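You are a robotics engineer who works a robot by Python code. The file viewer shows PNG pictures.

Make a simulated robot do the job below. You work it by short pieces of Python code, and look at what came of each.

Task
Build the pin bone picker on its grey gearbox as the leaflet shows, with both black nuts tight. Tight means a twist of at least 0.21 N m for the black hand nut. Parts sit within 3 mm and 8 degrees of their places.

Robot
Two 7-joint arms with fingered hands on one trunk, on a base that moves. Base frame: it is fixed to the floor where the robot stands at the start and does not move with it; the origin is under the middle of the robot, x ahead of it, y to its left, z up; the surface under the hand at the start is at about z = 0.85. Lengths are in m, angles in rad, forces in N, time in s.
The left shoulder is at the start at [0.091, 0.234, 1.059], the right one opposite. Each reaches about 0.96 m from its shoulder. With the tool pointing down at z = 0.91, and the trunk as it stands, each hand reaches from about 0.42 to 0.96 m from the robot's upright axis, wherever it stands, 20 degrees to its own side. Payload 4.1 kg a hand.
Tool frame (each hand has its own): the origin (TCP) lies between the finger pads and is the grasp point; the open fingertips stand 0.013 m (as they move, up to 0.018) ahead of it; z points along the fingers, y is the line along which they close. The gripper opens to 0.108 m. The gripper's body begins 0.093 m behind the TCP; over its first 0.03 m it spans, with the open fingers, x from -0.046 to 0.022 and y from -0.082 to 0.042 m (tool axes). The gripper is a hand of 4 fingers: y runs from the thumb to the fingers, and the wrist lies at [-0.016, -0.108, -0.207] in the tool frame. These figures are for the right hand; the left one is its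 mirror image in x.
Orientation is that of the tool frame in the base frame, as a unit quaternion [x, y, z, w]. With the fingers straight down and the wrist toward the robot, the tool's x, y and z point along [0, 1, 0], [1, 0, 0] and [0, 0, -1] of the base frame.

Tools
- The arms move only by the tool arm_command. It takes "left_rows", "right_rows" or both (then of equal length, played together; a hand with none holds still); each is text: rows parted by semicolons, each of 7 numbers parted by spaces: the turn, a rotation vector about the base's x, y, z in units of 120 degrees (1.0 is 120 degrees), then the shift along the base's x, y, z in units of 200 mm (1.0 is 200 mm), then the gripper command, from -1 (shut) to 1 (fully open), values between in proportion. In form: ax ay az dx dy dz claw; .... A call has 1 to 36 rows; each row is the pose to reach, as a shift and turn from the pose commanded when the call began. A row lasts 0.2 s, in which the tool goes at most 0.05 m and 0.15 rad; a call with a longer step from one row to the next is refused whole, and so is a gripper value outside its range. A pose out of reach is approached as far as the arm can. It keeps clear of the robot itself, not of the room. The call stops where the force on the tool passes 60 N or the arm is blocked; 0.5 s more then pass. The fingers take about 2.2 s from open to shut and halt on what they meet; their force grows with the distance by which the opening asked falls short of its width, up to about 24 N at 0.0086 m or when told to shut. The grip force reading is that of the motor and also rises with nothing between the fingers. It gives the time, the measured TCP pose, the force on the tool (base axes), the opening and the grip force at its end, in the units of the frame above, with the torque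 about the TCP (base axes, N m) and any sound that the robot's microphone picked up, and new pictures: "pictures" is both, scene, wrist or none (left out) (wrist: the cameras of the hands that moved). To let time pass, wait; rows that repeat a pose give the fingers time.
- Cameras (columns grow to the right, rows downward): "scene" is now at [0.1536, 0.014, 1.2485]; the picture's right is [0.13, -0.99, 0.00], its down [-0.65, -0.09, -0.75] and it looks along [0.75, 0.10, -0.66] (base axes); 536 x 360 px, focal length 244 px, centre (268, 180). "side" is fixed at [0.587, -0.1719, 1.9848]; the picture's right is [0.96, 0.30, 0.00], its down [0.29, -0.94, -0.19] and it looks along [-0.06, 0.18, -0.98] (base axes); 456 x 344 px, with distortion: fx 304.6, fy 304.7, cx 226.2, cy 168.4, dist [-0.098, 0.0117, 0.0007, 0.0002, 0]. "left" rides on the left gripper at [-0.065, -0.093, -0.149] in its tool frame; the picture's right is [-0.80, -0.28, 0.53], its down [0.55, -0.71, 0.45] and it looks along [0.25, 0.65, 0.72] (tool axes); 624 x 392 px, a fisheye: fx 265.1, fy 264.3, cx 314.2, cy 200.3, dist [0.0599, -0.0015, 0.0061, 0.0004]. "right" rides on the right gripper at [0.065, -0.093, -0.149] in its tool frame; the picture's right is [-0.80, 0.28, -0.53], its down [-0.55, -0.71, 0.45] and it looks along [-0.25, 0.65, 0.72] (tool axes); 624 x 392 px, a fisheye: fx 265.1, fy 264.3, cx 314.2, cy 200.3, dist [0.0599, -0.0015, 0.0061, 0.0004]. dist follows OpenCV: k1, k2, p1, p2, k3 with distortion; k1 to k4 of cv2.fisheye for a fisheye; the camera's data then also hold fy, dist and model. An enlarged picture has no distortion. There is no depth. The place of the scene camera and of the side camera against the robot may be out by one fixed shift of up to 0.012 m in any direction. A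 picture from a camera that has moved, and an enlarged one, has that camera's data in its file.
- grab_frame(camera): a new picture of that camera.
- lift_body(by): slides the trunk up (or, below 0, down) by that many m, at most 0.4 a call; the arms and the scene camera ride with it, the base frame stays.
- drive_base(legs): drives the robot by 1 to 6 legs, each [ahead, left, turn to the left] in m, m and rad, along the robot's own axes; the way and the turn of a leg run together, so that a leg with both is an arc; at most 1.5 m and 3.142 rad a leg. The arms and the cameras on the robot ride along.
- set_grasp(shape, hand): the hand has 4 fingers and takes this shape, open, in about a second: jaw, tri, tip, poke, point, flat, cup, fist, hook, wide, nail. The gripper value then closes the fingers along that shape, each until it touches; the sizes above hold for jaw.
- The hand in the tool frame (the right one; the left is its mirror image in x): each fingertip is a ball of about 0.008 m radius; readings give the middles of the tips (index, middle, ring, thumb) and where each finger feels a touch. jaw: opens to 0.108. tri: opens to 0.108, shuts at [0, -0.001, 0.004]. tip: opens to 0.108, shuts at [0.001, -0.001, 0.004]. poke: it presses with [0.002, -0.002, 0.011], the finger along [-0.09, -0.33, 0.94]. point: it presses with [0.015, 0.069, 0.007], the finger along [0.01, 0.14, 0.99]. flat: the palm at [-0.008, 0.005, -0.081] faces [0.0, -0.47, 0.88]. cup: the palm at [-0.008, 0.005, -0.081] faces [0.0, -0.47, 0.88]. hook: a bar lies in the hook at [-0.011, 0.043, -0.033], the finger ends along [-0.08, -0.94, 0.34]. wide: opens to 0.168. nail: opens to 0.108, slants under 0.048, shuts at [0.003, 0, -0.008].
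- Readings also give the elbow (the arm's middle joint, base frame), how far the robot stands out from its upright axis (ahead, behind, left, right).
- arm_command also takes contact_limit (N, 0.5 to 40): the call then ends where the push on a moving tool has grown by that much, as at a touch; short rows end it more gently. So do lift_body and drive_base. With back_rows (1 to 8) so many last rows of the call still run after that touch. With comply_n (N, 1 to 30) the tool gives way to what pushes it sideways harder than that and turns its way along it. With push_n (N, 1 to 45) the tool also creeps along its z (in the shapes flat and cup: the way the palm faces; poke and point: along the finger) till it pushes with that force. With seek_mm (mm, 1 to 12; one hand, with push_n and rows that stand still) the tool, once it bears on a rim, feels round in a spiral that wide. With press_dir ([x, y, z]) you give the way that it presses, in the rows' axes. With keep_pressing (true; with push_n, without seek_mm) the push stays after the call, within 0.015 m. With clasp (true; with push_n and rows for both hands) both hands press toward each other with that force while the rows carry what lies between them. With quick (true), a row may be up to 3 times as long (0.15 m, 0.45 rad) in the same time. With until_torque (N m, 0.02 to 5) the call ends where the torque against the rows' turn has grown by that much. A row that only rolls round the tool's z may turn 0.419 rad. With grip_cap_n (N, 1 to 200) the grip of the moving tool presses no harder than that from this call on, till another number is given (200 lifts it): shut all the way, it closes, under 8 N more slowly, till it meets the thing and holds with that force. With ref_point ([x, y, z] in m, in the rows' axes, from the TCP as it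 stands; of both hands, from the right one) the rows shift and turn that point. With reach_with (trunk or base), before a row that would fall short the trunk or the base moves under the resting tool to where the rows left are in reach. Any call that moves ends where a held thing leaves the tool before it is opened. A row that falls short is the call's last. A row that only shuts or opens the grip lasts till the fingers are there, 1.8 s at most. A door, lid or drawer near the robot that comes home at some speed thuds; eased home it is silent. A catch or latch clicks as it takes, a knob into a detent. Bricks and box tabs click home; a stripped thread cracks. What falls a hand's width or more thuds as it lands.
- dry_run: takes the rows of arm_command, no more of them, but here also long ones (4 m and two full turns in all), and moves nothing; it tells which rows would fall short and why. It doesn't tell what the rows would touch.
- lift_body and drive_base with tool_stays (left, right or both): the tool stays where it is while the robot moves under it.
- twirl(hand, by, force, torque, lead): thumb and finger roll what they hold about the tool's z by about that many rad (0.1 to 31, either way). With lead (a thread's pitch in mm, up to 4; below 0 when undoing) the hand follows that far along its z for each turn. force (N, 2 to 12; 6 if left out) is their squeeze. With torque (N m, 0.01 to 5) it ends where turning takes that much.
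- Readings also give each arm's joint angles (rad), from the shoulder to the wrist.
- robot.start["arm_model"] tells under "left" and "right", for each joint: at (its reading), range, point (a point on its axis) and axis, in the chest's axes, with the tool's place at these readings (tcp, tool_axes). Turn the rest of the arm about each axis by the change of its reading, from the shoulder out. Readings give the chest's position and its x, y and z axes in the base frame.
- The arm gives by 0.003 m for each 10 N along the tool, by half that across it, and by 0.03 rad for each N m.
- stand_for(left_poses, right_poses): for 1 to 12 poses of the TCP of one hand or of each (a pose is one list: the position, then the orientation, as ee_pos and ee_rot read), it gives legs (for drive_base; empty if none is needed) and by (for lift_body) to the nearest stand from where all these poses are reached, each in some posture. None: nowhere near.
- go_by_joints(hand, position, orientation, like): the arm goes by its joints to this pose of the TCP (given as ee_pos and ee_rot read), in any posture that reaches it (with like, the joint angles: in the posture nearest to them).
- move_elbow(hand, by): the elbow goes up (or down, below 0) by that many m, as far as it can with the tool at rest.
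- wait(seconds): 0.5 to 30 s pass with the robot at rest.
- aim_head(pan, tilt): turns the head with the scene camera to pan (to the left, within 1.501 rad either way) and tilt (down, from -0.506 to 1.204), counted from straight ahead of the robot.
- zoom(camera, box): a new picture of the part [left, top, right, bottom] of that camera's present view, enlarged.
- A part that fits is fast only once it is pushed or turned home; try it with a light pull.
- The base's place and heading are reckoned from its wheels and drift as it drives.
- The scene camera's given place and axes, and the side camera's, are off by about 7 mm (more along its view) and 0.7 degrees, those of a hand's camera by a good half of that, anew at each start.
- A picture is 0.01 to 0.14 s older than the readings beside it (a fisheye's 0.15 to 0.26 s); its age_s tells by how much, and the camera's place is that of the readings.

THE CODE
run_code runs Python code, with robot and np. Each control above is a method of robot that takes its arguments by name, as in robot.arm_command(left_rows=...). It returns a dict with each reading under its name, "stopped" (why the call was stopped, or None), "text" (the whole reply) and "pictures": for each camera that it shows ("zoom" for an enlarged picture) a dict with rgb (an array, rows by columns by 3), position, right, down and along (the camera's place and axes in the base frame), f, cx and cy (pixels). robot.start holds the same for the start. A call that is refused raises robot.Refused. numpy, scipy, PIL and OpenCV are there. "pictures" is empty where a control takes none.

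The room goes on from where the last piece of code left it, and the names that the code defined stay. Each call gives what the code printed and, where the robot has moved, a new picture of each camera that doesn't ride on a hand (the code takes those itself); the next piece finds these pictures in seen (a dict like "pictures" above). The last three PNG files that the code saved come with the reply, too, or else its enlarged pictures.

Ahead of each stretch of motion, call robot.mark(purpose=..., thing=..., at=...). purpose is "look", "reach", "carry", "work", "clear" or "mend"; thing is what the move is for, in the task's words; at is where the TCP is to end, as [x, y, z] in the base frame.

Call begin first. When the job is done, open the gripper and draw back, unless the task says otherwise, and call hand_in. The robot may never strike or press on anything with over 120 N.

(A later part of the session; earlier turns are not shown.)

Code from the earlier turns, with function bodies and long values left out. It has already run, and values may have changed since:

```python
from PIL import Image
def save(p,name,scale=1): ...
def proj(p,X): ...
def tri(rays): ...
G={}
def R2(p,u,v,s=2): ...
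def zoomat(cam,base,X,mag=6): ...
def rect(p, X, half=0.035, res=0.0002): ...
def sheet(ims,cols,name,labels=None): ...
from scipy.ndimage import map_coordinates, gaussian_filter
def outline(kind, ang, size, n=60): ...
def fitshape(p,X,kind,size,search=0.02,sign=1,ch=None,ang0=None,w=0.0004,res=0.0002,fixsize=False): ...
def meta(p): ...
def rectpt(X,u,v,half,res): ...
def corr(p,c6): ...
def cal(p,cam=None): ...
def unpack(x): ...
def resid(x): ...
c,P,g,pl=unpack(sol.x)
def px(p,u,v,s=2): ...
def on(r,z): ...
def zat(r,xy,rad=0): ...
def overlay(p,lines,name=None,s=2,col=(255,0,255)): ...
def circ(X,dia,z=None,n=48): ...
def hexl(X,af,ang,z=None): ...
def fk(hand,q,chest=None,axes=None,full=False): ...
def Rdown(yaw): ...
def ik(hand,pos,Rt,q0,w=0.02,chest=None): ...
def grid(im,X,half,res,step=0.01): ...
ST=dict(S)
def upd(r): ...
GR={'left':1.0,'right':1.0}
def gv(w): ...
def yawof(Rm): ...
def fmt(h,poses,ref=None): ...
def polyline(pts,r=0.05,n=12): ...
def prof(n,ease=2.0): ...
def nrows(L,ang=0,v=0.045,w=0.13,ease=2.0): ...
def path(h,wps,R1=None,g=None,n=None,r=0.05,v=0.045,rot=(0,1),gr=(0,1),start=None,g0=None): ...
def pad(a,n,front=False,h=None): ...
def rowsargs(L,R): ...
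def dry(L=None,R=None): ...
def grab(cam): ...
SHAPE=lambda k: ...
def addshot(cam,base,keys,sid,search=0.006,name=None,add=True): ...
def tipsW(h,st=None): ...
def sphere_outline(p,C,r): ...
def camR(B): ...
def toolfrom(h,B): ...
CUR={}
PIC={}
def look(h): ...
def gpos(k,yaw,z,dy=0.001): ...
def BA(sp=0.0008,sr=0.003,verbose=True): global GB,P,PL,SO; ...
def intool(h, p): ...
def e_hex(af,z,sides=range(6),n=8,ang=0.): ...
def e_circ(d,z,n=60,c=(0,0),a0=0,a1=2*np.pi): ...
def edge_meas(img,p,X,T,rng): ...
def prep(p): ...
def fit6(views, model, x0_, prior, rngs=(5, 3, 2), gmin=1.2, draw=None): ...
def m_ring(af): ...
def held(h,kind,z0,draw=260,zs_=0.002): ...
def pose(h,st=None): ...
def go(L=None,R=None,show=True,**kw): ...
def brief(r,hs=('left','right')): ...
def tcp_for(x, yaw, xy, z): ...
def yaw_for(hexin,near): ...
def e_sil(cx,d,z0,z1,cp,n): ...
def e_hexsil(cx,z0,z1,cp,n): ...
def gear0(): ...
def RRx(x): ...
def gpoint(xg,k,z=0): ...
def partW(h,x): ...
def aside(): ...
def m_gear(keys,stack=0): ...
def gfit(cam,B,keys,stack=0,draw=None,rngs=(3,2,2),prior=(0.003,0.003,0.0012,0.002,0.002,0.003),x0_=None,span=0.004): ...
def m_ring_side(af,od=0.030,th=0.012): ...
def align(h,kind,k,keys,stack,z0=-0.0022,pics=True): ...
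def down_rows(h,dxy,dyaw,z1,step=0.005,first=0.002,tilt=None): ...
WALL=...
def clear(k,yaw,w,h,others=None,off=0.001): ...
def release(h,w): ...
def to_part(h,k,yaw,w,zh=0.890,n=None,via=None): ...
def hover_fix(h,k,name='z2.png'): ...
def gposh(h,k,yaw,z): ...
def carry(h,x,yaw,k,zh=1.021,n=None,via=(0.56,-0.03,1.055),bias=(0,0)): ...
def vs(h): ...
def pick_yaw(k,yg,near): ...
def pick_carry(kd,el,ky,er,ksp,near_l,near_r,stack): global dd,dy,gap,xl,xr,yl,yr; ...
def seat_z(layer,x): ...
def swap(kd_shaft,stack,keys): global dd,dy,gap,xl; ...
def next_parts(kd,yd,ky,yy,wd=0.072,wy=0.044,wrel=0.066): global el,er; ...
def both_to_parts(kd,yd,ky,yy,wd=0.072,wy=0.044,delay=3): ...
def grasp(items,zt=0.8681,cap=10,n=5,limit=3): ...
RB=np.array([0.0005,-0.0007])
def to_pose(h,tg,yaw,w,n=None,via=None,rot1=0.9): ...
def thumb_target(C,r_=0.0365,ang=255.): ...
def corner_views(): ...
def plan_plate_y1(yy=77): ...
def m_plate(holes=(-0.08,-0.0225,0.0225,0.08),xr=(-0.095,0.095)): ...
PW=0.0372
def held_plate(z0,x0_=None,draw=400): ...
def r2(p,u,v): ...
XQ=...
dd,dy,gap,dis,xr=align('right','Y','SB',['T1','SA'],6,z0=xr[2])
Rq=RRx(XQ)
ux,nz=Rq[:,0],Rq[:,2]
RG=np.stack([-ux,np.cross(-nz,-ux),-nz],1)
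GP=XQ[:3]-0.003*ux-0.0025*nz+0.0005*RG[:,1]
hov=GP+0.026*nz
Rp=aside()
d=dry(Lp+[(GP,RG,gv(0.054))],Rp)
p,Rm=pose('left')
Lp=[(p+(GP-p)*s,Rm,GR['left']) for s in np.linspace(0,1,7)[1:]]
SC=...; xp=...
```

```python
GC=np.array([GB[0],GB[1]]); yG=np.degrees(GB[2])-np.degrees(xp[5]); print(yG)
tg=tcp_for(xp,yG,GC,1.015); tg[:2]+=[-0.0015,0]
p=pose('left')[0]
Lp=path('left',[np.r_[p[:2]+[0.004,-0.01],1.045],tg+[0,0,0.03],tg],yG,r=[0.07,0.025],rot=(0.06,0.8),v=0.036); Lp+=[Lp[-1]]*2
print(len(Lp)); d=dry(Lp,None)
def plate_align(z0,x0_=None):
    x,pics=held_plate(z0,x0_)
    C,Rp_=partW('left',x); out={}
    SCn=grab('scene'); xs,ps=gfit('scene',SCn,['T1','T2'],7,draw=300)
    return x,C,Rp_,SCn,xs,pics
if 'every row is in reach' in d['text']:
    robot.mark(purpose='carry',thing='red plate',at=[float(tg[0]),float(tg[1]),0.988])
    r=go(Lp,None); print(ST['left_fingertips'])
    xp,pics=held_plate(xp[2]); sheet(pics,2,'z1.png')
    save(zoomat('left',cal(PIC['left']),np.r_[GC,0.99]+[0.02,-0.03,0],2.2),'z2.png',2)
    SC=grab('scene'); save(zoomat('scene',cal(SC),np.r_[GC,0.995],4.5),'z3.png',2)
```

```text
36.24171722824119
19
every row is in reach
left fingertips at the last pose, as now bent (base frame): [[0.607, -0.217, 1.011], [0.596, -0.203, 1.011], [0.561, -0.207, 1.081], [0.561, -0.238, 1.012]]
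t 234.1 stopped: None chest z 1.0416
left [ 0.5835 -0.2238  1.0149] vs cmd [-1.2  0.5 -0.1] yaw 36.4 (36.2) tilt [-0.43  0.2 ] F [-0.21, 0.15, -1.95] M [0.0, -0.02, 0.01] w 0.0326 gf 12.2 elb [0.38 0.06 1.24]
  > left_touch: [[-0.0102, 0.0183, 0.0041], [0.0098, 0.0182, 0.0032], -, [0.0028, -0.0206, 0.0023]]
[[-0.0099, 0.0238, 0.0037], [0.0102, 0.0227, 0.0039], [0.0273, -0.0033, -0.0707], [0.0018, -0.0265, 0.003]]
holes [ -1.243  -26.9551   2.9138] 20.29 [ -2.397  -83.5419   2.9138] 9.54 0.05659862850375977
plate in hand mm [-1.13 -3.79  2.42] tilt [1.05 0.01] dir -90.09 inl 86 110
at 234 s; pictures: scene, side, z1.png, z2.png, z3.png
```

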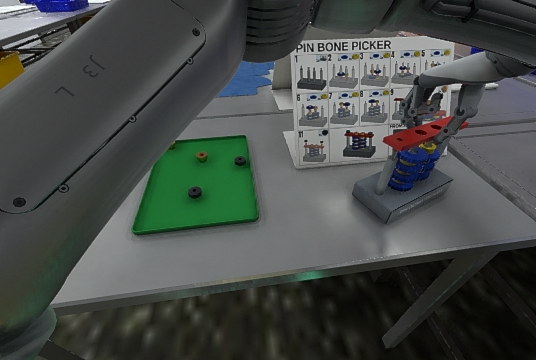

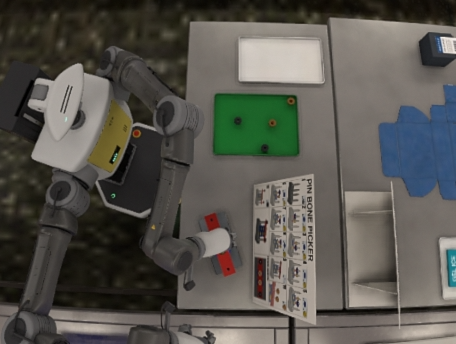

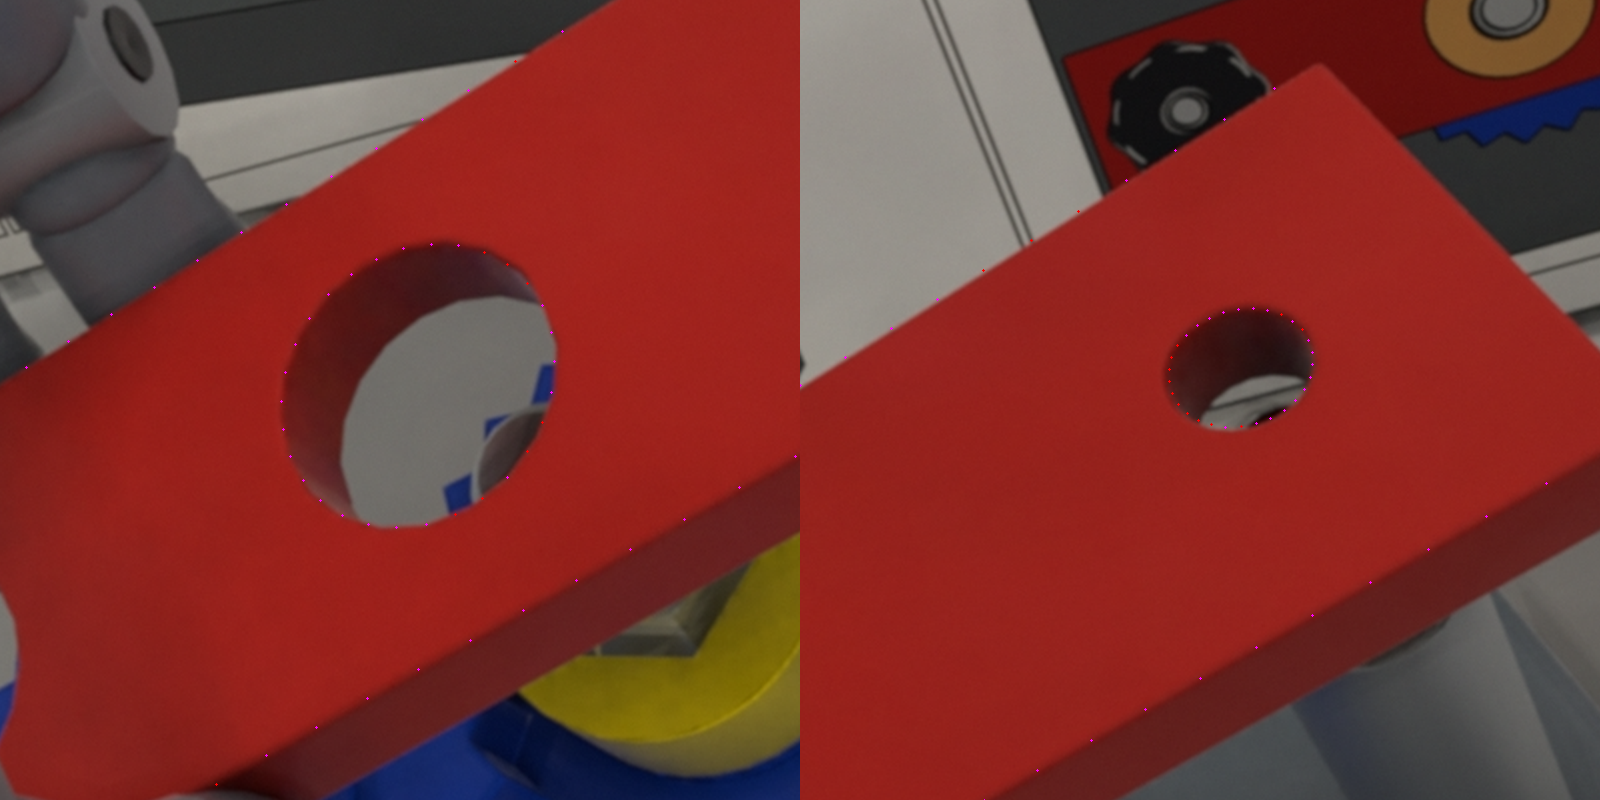

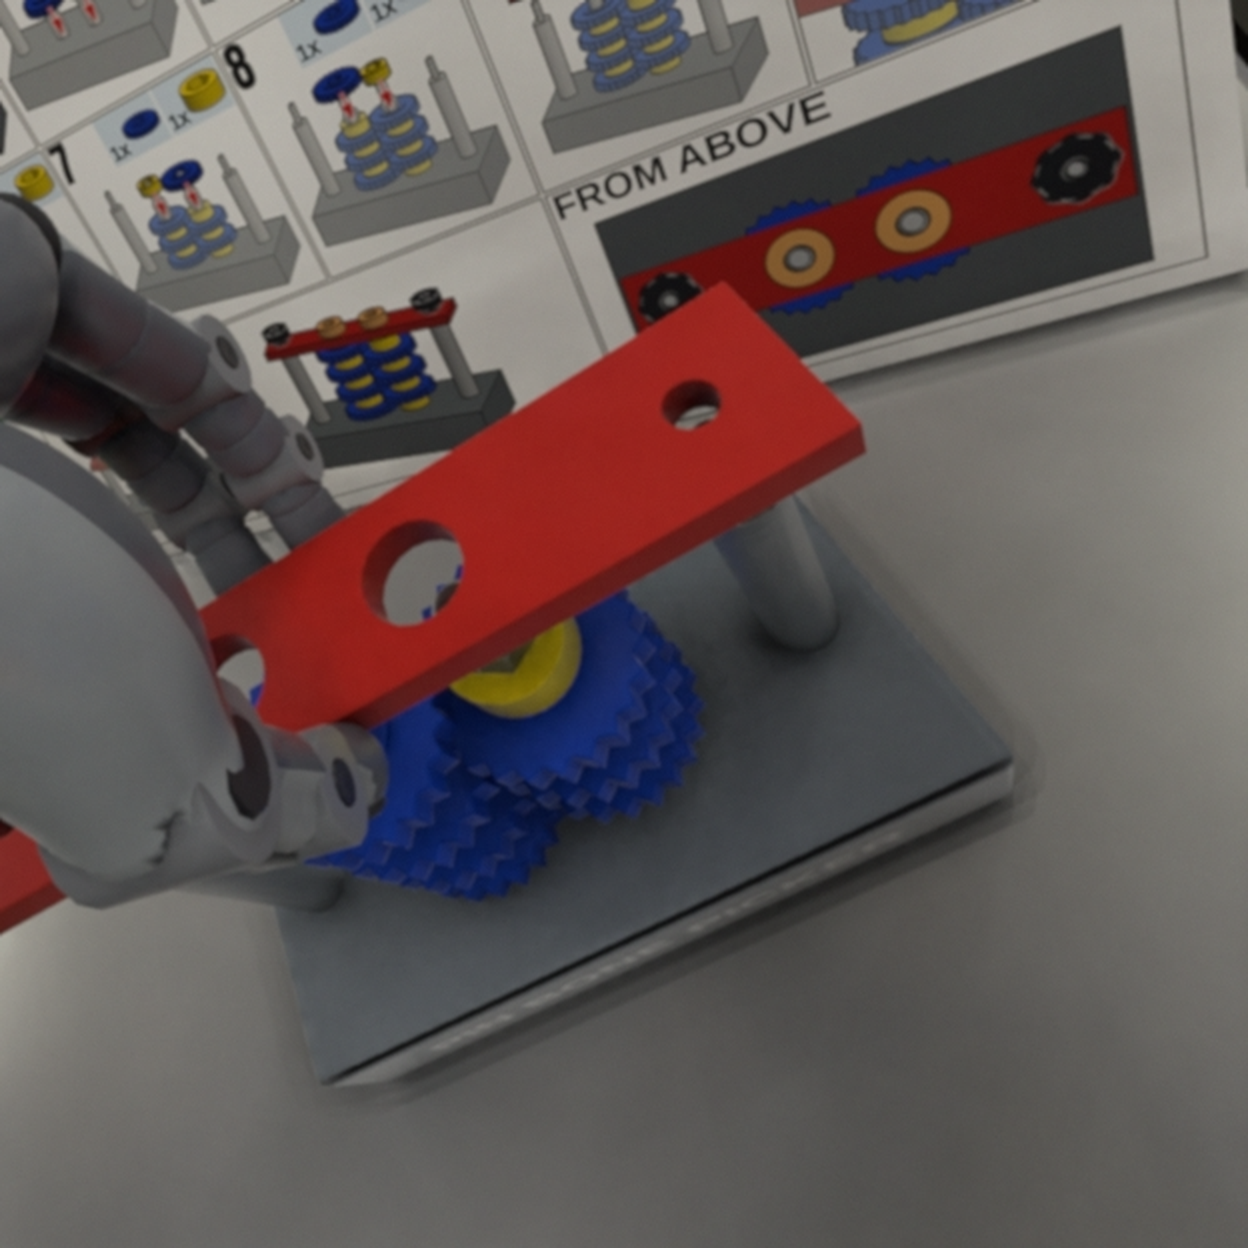

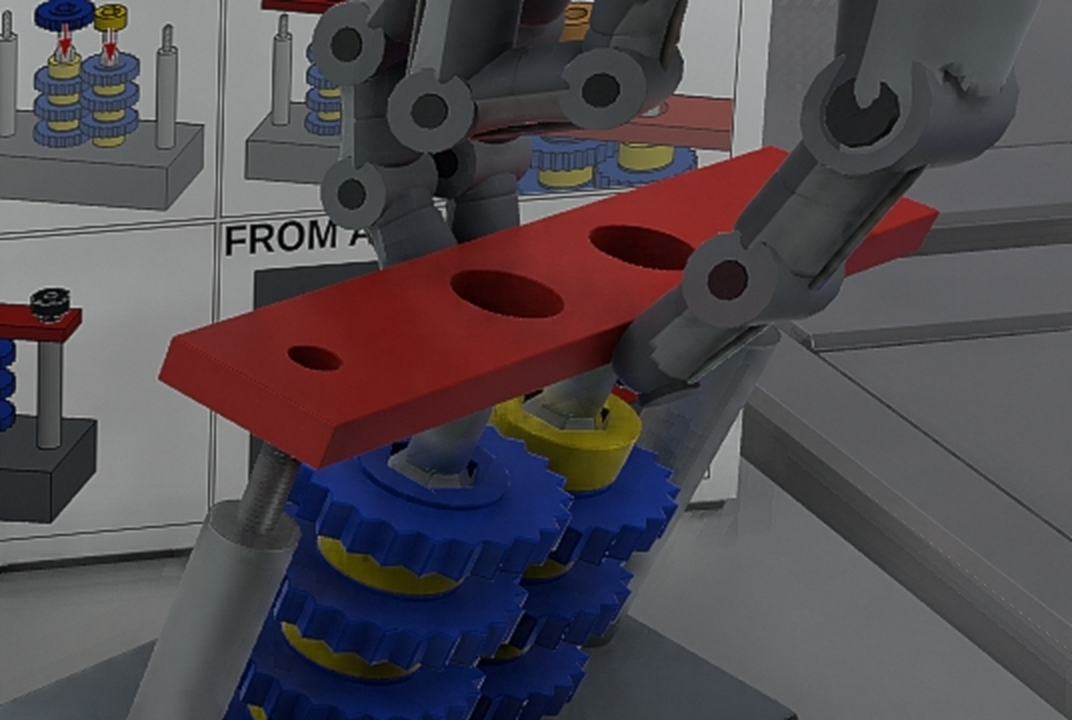

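```python
def m_plate2(holes,xr,ends=()):
    base=m_plate(holes,xr)
    def model(p,Rm,pos):
        X,T=base(p,Rm,pos); ys=np.linspace(-0.016,0.016,12)
        for s in ends: X=np.vstack([X,np.stack([0*ys+s*PLEN/2,ys,0*ys],1)]); T=np.vstack([T,np.tile([0,1.,0],(12,1))])
        return X,T
    return model
PLEN=0.1948
def plate_world(x0_,draw=True):
    SD=grab('side'); SC=grab('scene'); Rm=RRx(x0_)
    xs,_=gfit('scene',SC,['T1','T2'],7,prior=(0.0015,0.0015,0.001,0.002,0.002,0.002),span=0.002)
    vs_=[]
    for s in(-1,1):
        q=cal(zoomat('side',cal(SD),x0_[:3]+Rm[:,0]*0.07*s,6)); q['model_fn']=m_plate2((0.08*s,),(0.05,0.095) if s>0 else(-0.095,-0.05),(s,)); vs_.append(q)
    xa,ni,nd,pa=fit6(vs_,lambda p,Rm,pos:p['model_fn'](p,Rm,pos),x0_,[0.004,0.004,0.0005,0.003,0.003,0.03],rngs=(7,4,2),draw=150)
    q=cal(zoomat('scene',cal(SC),x0_[:3]-Rm[:,0]*0.02,5)); q['position']=q['position']-(xs[:3]-gear0()[:3]); q['model_fn']=m_plate2((-0.08,-0.0225,0.0225),(-0.095,0.095),(-1,))
    xb,ni2,nd2,pb=fit6(vs_+[q],lambda p,Rm,pos:p['model_fn'](p,Rm,pos),xa,[0.003,0.003,0.003,0.03,0.03,0.03],rngs=(7,4,2),draw=None)
    for nm,x,a,b in(('side',xa,ni,nd),('side+scene',xb,ni2,nd2)):
        R_=RRx(x); print(nm,'inl',a,b,'z',round(x[2],4),'tilt',np.degrees(R_[:2,2]).round(2),'turn needed',round(np.degrees(GB[2]-x[5]),2),'shift needed',((GC-x[:2])*1000).round(2),
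          'T1',((P['T1']-(x[:3]+R_@[-0.08,0,-0.01]))*1000).round(2),'T2',((P['T2']-(x[:3]+R_@[0.08,0,-0.01]))*1000).round(2))
    sheet(pa,2,'z1.png')
    R_=RRx(xb); overlay(q,[circ(xb[:3]+R_@[c,0,0],d) for c,d in((-0.08,0.0094),(-0.0225,0.0207),(0.0225,0.0207))]+[xb[:3]+np.array([[-1,-1],[1,-1],[1,1],[-1,1],[-1,-1]])*[PLEN/2,PW/2]@R_[:,:2].T]+[circ(P['T1'],0.0175,0.98),circ(P['T1'],0.008,0.98),circ(P['SB'],0.03,0.9775)],'z2.png')
    return xa,xb
C,Rp_=partW('left',xp); x0p=np.array([*C,0,0,np.arctan2(Rp_[1,0],Rp_[0,0])]); print(C,np.degrees(x0p[5]),np.degrees(Rp_[:2,2]))
# check of the overhead camera against the posts, from the picture of the start
v=cal(G['sd']); v['model_fn']=m_gear(['SA','SB','T2'],7)
x,ni,nd,_=fit6([v],lambda p,Rm,pos:p['model_fn'](p,Rm,pos),gear0(),[0.002,0.002,0.0001,0.0001,0.0001,0.01],rngs=(2,2),gmin=0.7); print('side gear',(x[:3]-gear0()[:3])*1000,np.degrees(x[5]-GB[2]),ni,nd)
xa,xb=plate_world(x0p)
xg,pg=gfit('left',PIC['left'],['T2','T1'],7,draw=300,prior=(0.002,0.002,0.001,0.002,0.002,0.002)); sheet(pg,2,'z3.png')
print('left cam: shift needed',((xg[:2]-C[:2])*1000).round(2),'turn',np.degrees(xg[5]-x0p[5]))
```

```text
[ 0.5848 -0.2275  1.0173] -53.73773011386987 [ 1.0551 -1.05  ]
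side gear [-0.3803 -0.1898  0.0065] 0.1782792257698833 118 188
scene gear d mm [-0.96  0.13  0.8 ] deg [0.06 0.04 0.15] inl 93 141
side inl 119 132 z 1.0171 tilt [ 0.06 -0.03] turn needed 0.04 shift needed [-0.02 -0.78] T1 [-0.06 -0.82 -5.34] T2 [ 0.05 -0.76 -5.17]
side+scene inl 271 318 z 1.0162 tilt [ 1.97 -0.95] turn needed 0.08 shift needed [-0.21 -0.75] T1 [-0.01 -0.96 -7.04] T2 [ 0.27 -0.89 -1.64]
left gear d mm [-2.4  -0.16  0.95] deg [ 0.09 -0.15  0.02] inl 59 99
left cam: shift needed [ 0.03 -0.52] turn 0.28399202346653096
at 234 s; pictures: z1.png, z2.png, z3.png
```

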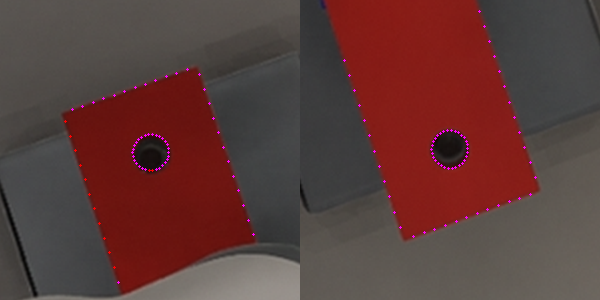

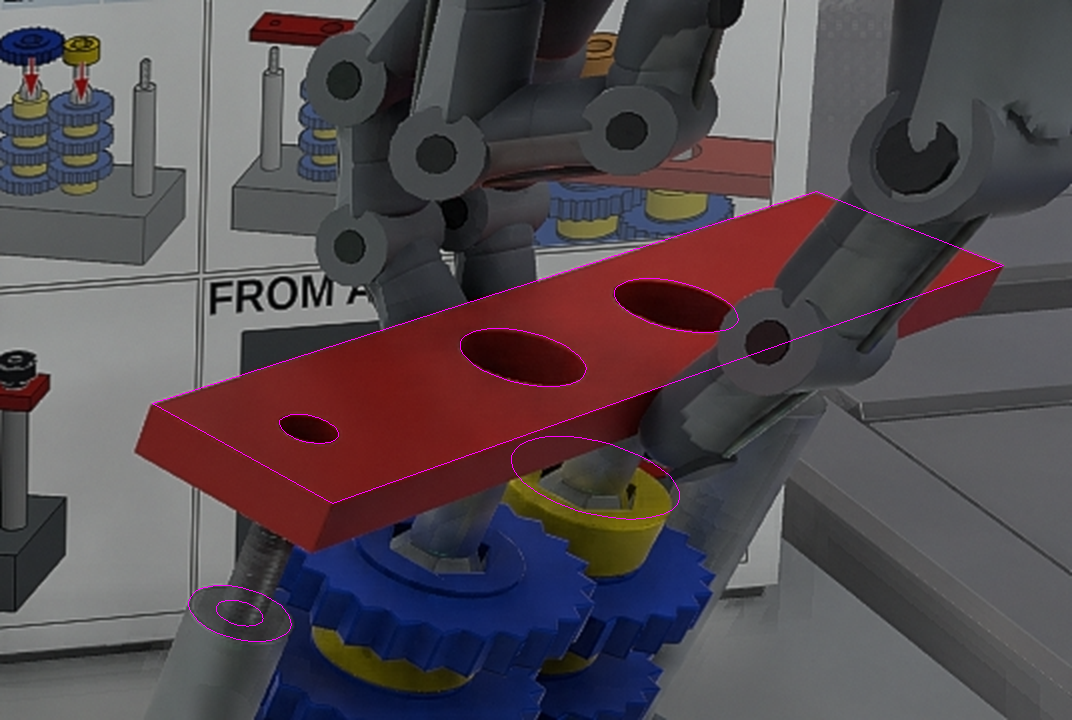

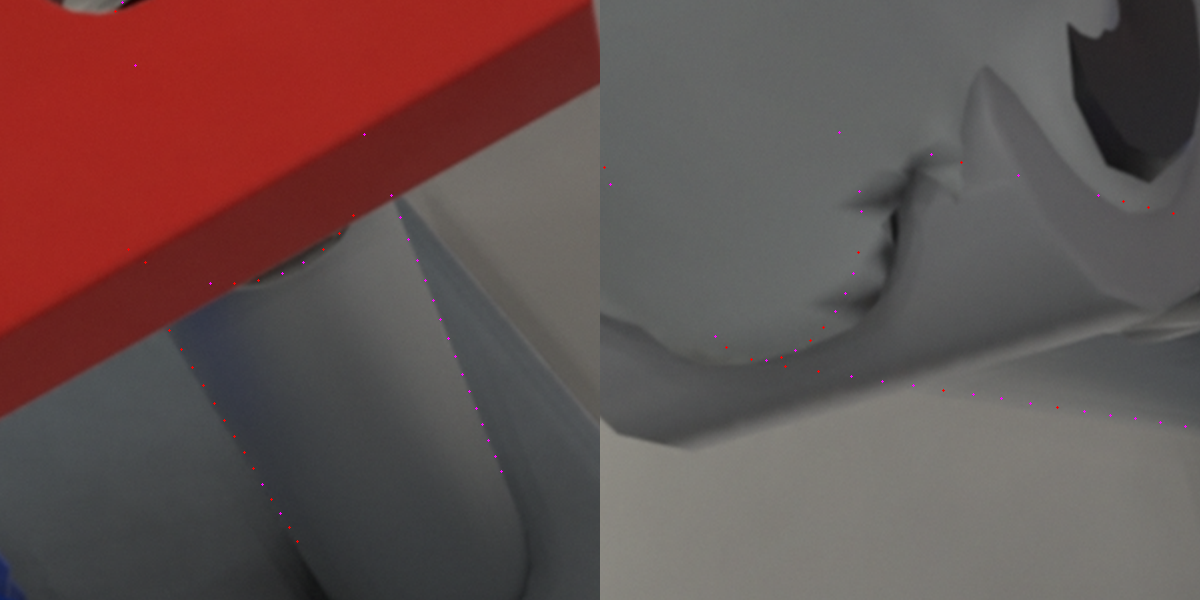

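```python
Lp=down_rows('left',np.array([-0.0003,-0.0009]),0.2,0.9895,step=0.0025,first=0.0,tilt=np.array([1.7,-1.0]))
r=go(Lp,None,contact_limit=4)
SC=grab('scene'); save(zoomat('scene',cal(SC),np.r_[GC,0.99],4.5),'z3.png',2)
save(zoomat('left',cal(PIC['left']),np.r_[GC,0.99]+[0.02,-0.03,0],2.6),'z2.png',1.5)
```

```text
t 237.0 stopped: None chest z 1.0416
left [ 0.5835 -0.2253  0.9898] vs cmd [-0.6 -0.2  0.3] yaw 36.3 (36.4) tilt [ 1.52 -0.67] F [-0.5, 0.0, -1.3] M [0.03, 0.0, -0.02] w 0.0324 gf 12.0 elb [0.39 0.06 1.24]
  > left_touch: [[-0.0095, 0.0181, 0.0041], [0.0087, 0.0179, 0.0042], -, [0.0017, -0.0204, 0.0034]]
at 237 s; pictures: scene, side, z3.png, z2.png
```

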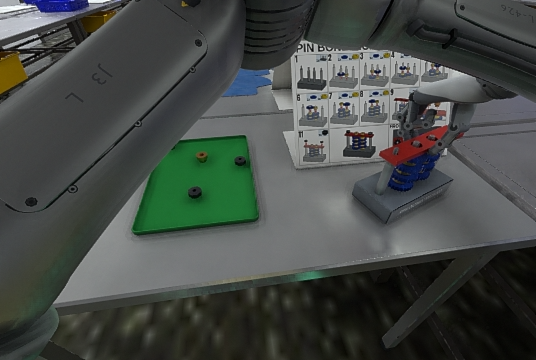

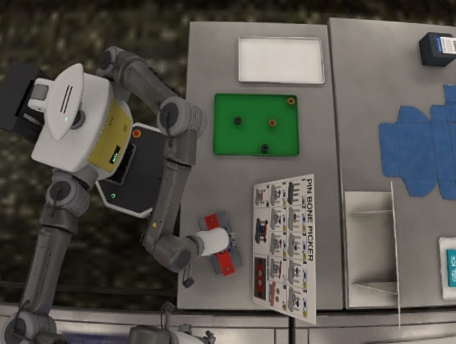

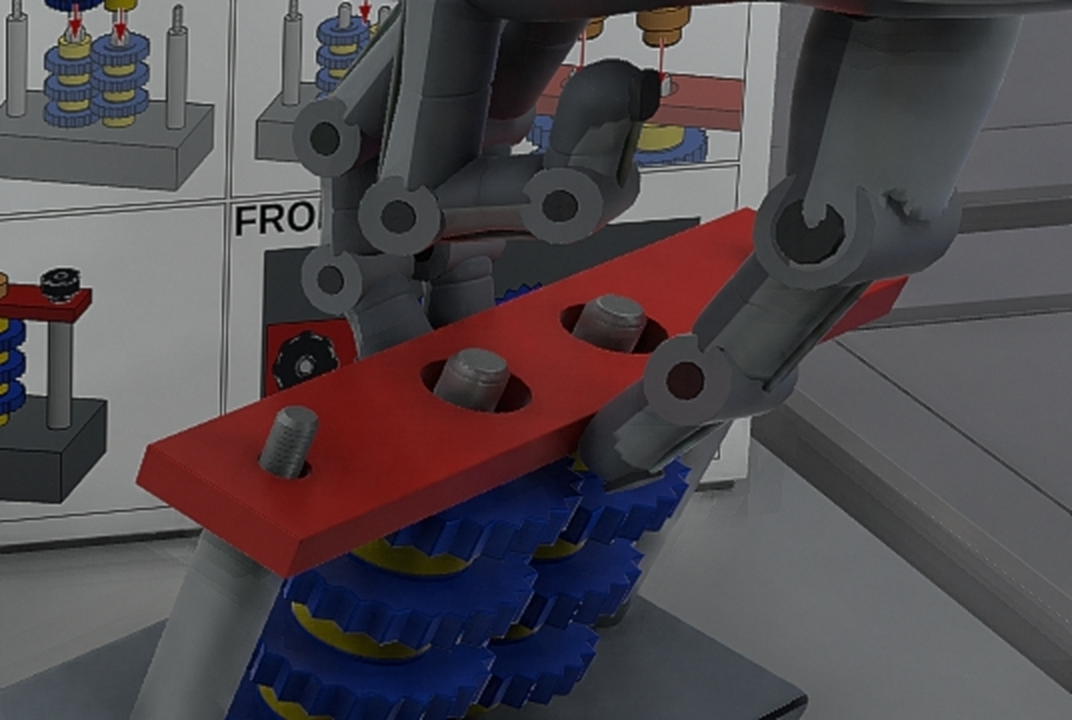

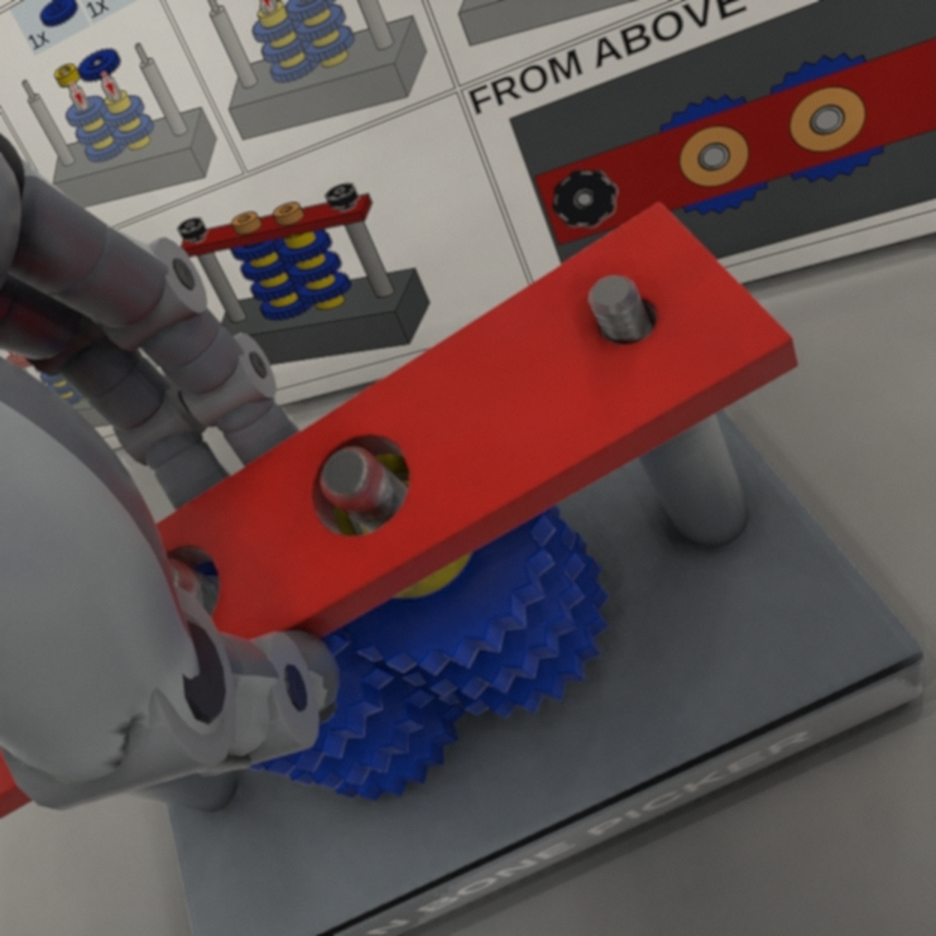

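```python
def wall_d(xy,tray='g'):
    out=[]
    for a,b in WALL[tray]:
        a=np.array(a);b=np.array(b); n=np.array([-(b-a)[1],(b-a)[0]]); n/=np.linalg.norm(n); out.append(round(abs((np.array(xy[:2])-a)@n)*1000,1))
    return out
print(wall_d(P['B2']),wall_d(P['N2']),wall_d(P['N1']))
for yB,ang in((-105,73),(-95,78)):
    th=np.array([0.0015,-0.0285]); T=thumb_target(P['B2'],0.0255,ang); tB=T-Rdown(yB)[:2,:2]@th
    Lp=to_pose('left',np.r_[tB,0.894],yB,0.041,via=[0.57,0.05,1.06],rot1=0.95); print(yB,tB,len(Lp),wall_d(T),Rdown(yB)[:2,:2].T@(P['B2'][:2]-tB)*1000)
    d=dry(Lp+[(np.r_[tB,0.874],Rdown(yB),gv(0.041))],None)
q=np.array(ST['left_joint angles'])
for b in Lp[::2]+[Lp[-1]]:
    q,e,er_=ik('left',b[0],b[1],q); print(np.round(q,2),round(e*1000,1),fk('left',q,full=True)[2][3].round(2))
```

```text
[np.float64(300.8), np.float64(23.6), np.float64(29.1), np.float64(215.7)] [np.float64(194.2), np.float64(129.8), np.float64(219.4), np.float64(25.0)] [np.float64(92.0), np.float64(232.3), np.float64(111.6), np.float64(132.4)]
-105 [0.689  0.3665] 24 [np.float64(315.1), np.float64(9.4), np.float64(7.8), np.float64(237.0)] [ 0.6101 -3.0155]
every row is in reach
left fingertips at the last pose, as now bent (base frame): [[0.672, 0.347, 0.87], [0.69, 0.342, 0.869], [0.715, 0.364, 0.945], [0.696, 0.391, 0.871]]
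-95 [0.6917 0.3659] 22 [np.float64(313.2), np.float64(11.3), np.float64(6.7), np.float64(238.1)] [-1.6077 -3.1901]
every row is in reach
left fingertips at the last pose, as now bent (base frame): [[0.678, 0.344, 0.87], [0.697, 0.343, 0.869], [0.717, 0.368, 0.945], [0.695, 0.392, 0.871]]
[ 2.16  0.07 -1.55  1.29  1.62 -1.69  2.23] 0.0 [0.39 0.06 1.24]
[ 2.21  0.17 -1.5   1.35  1.62 -1.68  2.09] 0.0 [0.39 0.09 1.27]
[ 2.15  0.45 -1.48  1.73  1.51 -1.56  1.98] 0.0 [0.41 0.19 1.29]
[ 2.07  0.71 -1.45  1.99  1.43 -1.43  1.77] 0.0 [0.41 0.3  1.28]
[ 1.97  0.95 -1.42  2.14  1.4  -1.27  1.46] 0.0 [0.38 0.39 1.26]
[ 1.86  1.16 -1.39  2.16  1.47 -1.09  1.03] 0.0 [0.35 0.46 1.23]
[ 1.73  1.28 -1.32  2.06  1.69 -0.98  0.48] 0.0 [0.32 0.51 1.2 ]
[ 1.59  1.31 -1.21  1.86  1.96 -1.04 -0.12] 0.0 [0.32 0.52 1.17]
[ 1.49  1.27 -1.11  1.57  2.16 -1.25 -0.64] 0.0 [0.33 0.52 1.15]
[ 1.44  1.16 -1.06  1.21  2.21 -1.53 -1.09] 0.0 [0.36 0.5  1.12]
[ 1.36  1.09 -1.06  1.1   2.2  -1.58 -1.3 ] 0.0 [0.38 0.49 1.09]
[ 1.35  1.09 -1.06  1.11  2.19 -1.57 -1.31] 0.0 [0.37 0.49 1.09]
at 237 s; pictures: scene, side
```

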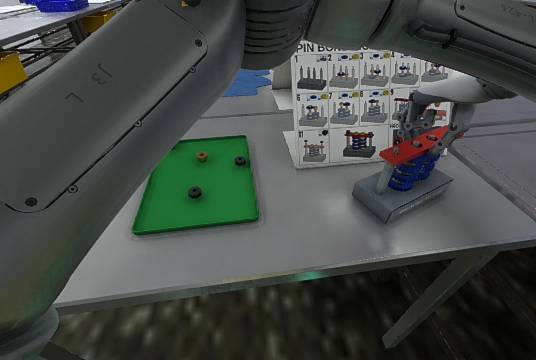

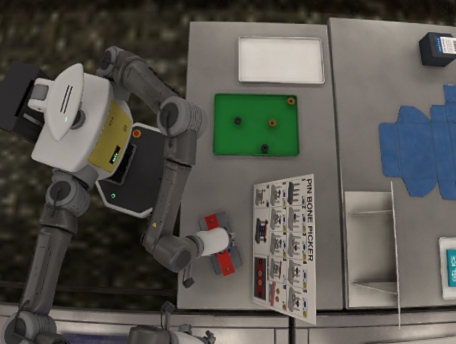

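```python
robot.mark(purpose='clear',thing='red plate',at=[0.584,-0.225,1.06])
release('left',0.046)
yB=-108; th=np.array([0.0015,-0.0285]); TB=thumb_target(P['B2'],0.0255,70); tB=TB-Rdown(yB)[:2,:2]@th
Lp=to_pose('left',np.r_[tB,0.893],yB,0.041,via=[0.57,0.05,1.06],rot1=0.95); Lp+=[Lp[-1]]
d=dry(Lp,None)
if 'every row is in reach' in d['text']:
    robot.mark(purpose='reach',thing='brown bush',at=[float(tB[0]),float(tB[1]),0.8735])
    go(Lp,None); print(ST['left_fingertips'])
    e,im=hover_fix('left','B2','z1.png')
    SC=grab('scene'); save(zoomat('scene',cal(SC),np.r_[GC,0.97],4),'z3.png',2)
    p=cal(zoomat('scene',cal(SC),P['B2'],6)); T=CUR['left'][0]+np.array(ST['left_fingertips'])@CUR['left'][1].T
    overlay(p,[sphere_outline(p,t,0.008) for t in T[[0,1,3]]]+[circ(P['B2'],0.028)],'z2.png')
```

```text
every row is in reach
left fingertips at the last pose, as now bent (base frame): [[0.669, 0.34, 0.887], [0.687, 0.335, 0.889], [0.715, 0.366, 0.953], [0.7, 0.396, 0.89]]
t 244.0 stopped: None chest z 1.0415
left [0.687  0.3684 0.8927] vs cmd [-1.9  1.8 -0.3] yaw -108.1 (-108.0) tilt [ 0.26 -0.05] F [-0.5, 0.5, -1.0] M [0.01, 0.0, 0.0] w 0.0416 gf 0.1 elb [0.39 0.48 1.1 ]
[[-0.0086, 0.0284, 0.0037], [0.009, 0.0299, 0.0044], [0.0268, -0.0082, -0.0601], [0.0014, -0.0285, 0.0034]]
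left B2 seen-nominal mm [-0.5 -1.2] correction [ 1.4 -3. ] hex 1.2 size 12.42 score 0.94
at 244 s; pictures: scene, side, z1.png, z3.png, z2.png
```

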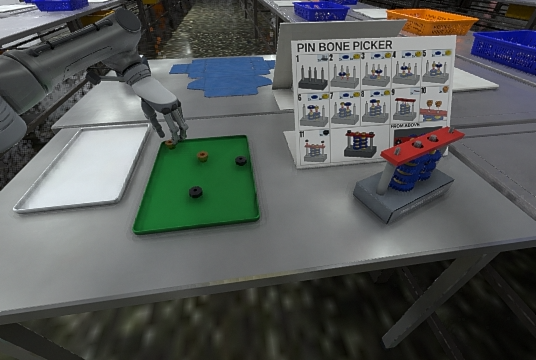

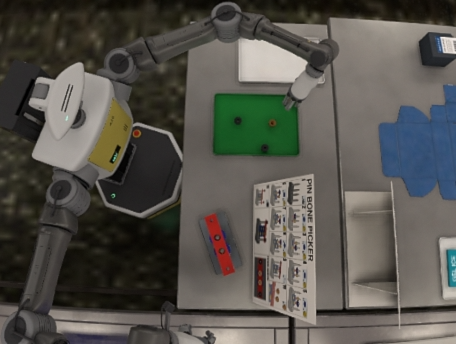

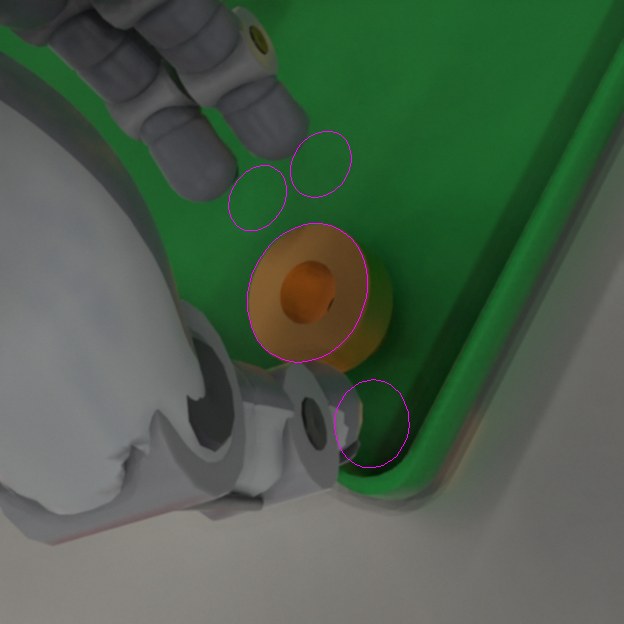

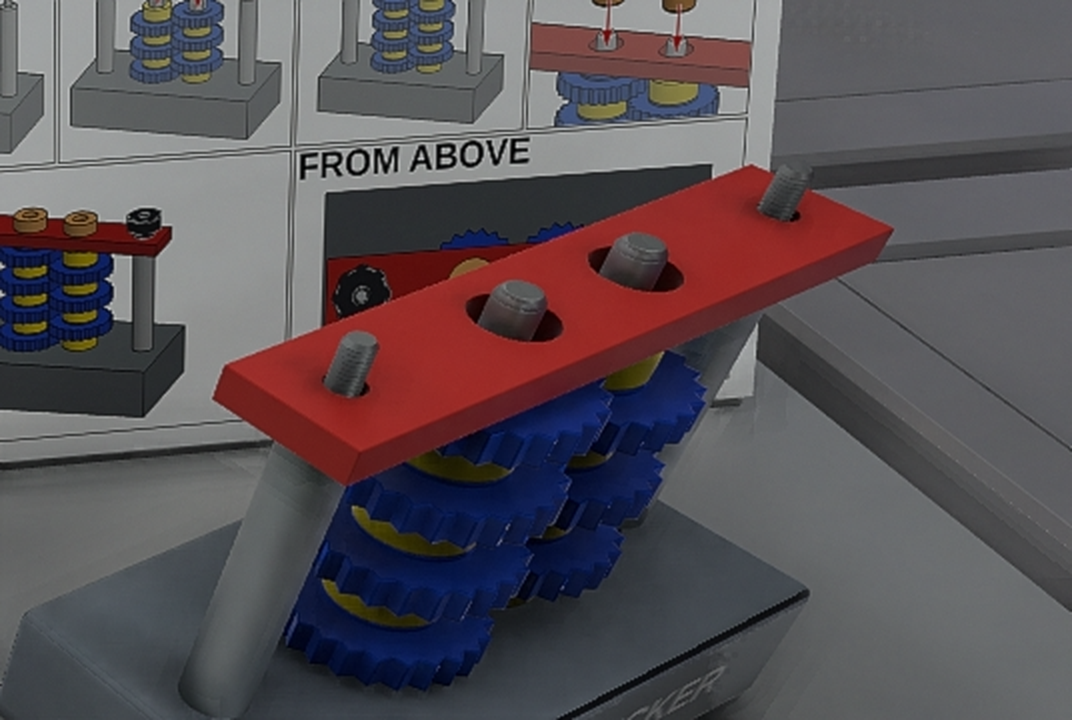

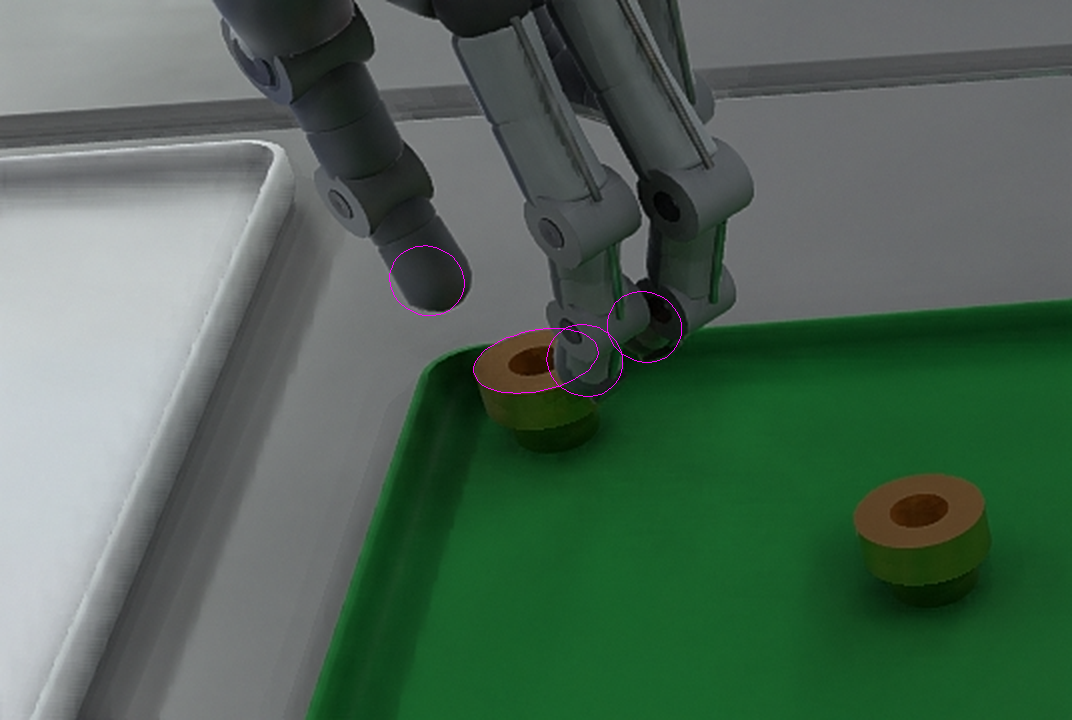

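```python
p,Rm=pose('left'); xy=p[:2]+[0.0007,-0.0017]
Lp=[(np.r_[xy,z],Rm,GR['left']) for z in(0.890,0.886,0.882,0.878,0.875,0.8733)]
r=go(Lp,None,contact_limit=2.5)
def m_bush(p,Rm,pos):
    cp=Rm.T@(p['position']-pos); a0=np.arctan2(cp[1],cp[0])
    a=[e_circ(0.0126,0,40),e_circ(0.028,0,70),e_circ(0.028,-0.010,30,(0,0),a0-1.5,a0+1.5),e_sil(0,0.028,-0.002,-0.008,cp,5)]
    return np.vstack([i[0] for i in a]),np.vstack([i[1] for i in a])
def held_round(h,model,od,z0,draw=300,zs_=0.001,search=0.005):
    q=intool(h,zoomat(h,cal(PIC[h]),CUR[h][0],6)); best=None
    img=np.stack([gaussian_filter(q['rgb'][...,c].astype(float),1.5) for c in range(3)],-1); gy,gx=np.gradient(img,axis=(0,1))
    X,T=model(q,np.eye(3),np.array([0,0,z0])); X=X+[0,0,z0]; uv=proj(q,X); t=proj(q,X+T*1e-4)-uv; t/=np.linalg.norm(t,axis=1)[:,None]
    st=np.arange(-search,search+1e-9,0.0002); D=np.array([[a,b,0] for a in st for b in st])
    U=np.clip(np.rint(proj(q,(X[None]+D[:,None]).reshape(-1,3))).astype(int),0,q['rgb'].shape[0]-1); tt=np.tile(t,(len(D),1))
    gn=np.linalg.norm(gx[U[:,1],U[:,0]]*tt[:,1:2]-gy[U[:,1],U[:,0]]*tt[:,0:1],axis=1); d0=D[np.tanh(gn/2).reshape(len(D),-1).sum(1).argmax()]
    x,ni,nd,pics=fit6([q],model,[d0[0],d0[1],z0,0,0,0],[0.003,0.003,zs_,0.05,0.05,0.0001],rngs=(5,3,2),gmin=0.6,draw=draw)
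    print(h,'held mm',(x[:3]*1000).round(2),'tilt',np.degrees(x[3:5]).round(1),'inl',ni,nd)
    return x,pics[0]
x,a=held_round('left',m_bush,0.028,0.874-CUR['left'][0][2]); Image.fromarray(a).save('z1.png')
if not r['stopped']:
    p,Rm=pose('left'); p2=p+Rm[:,1]*np.clip(x[0]+0.0003,-0.003,0.001)
    r=go([(p2,Rm,gv(0.034)),(p2,Rm,-1)],None,grip_cap_n=10); print(ST['left_fingertips'])
    xb_,a=held_round('left',m_bush,0.028,0.874-CUR['left'][0][2]); Image.fromarray(a).save('z2.png')
```

```text
t 245.5 stopped: None chest z 1.0416
left [0.6878 0.3655 0.8729] vs cmd [-1.7  0.6 -0.4] yaw -108.1 (-108.0) tilt [ 0.26 -0.06] F [-0.9, 0.1, 0.0] M [-0.01, 0.0, 0.03] w 0.0417 gf 0.1 elb [0.39 0.47 1.08]
  > left_touch: [-, -, -, [0.0088, -0.0324, 0.0096]]
left held mm [-2.92  0.12  0.46] tilt [-0.1  0.1] inl 144 150
t 247.2 stopped: None chest z 1.0415
left [0.69   0.3686 0.8721] vs cmd [-0.4  1.3 -1.2] yaw -108.1 (-108.0) tilt [ 0.31 -0.08] F [0.8, -0.5, 0.3] M [0.02, -0.01, 0.0] w 0.022 gf 7.3 elb [0.39 0.47 1.08]
  > left_touch: [[-0.0057, 0.0124, 0.005], [0.0069, 0.0128, 0.0042], -, [-0.0005, -0.0127, 0.0035]]
[[-0.0091, 0.0176, 0.0045], [0.0097, 0.0181, 0.0037], [0.0265, -0.0077, -0.0617], [0.0009, -0.0188, 0.0036]]
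left held mm [-0.11  1.06  1.73] tilt [0.  0.1] inl 119 143
at 247 s; pictures: scene, side, z1.png, z2.png
```

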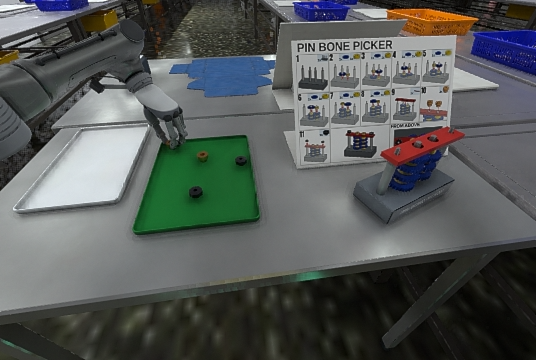

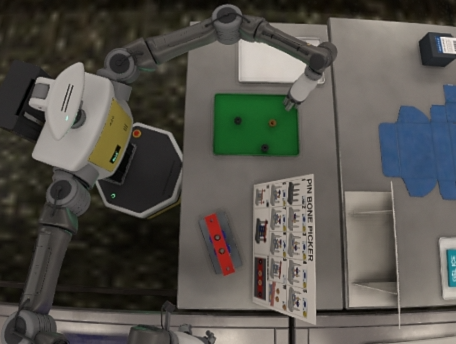

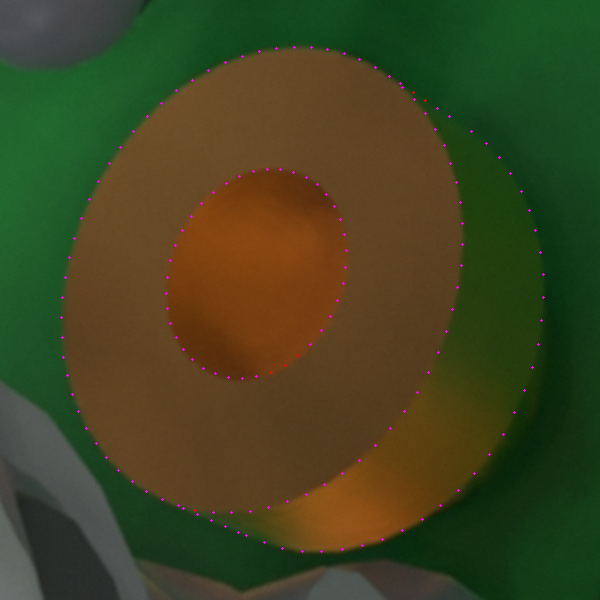

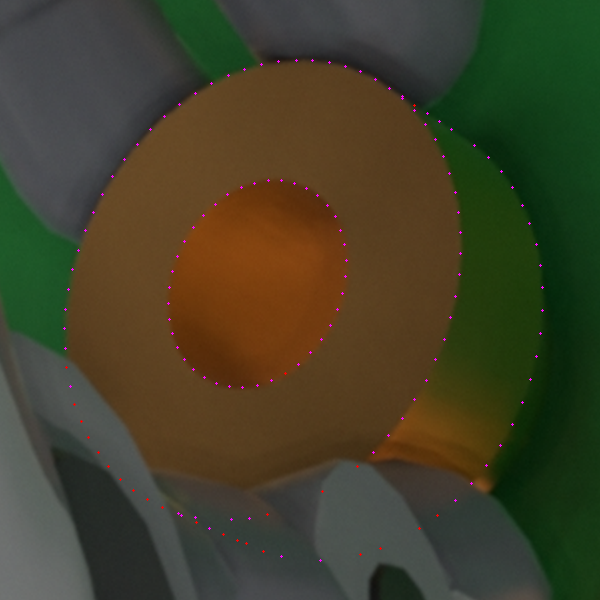

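```python
ps=grab('side'); pc=grab('scene'); pl=grab('left')
save(ps,'a1.png',2); save(pc,'a2.png',2); save(pl,'a3.png',1.5)
```

```text
at 247 s; pictures: a1.png, a2.png, a3.png
```

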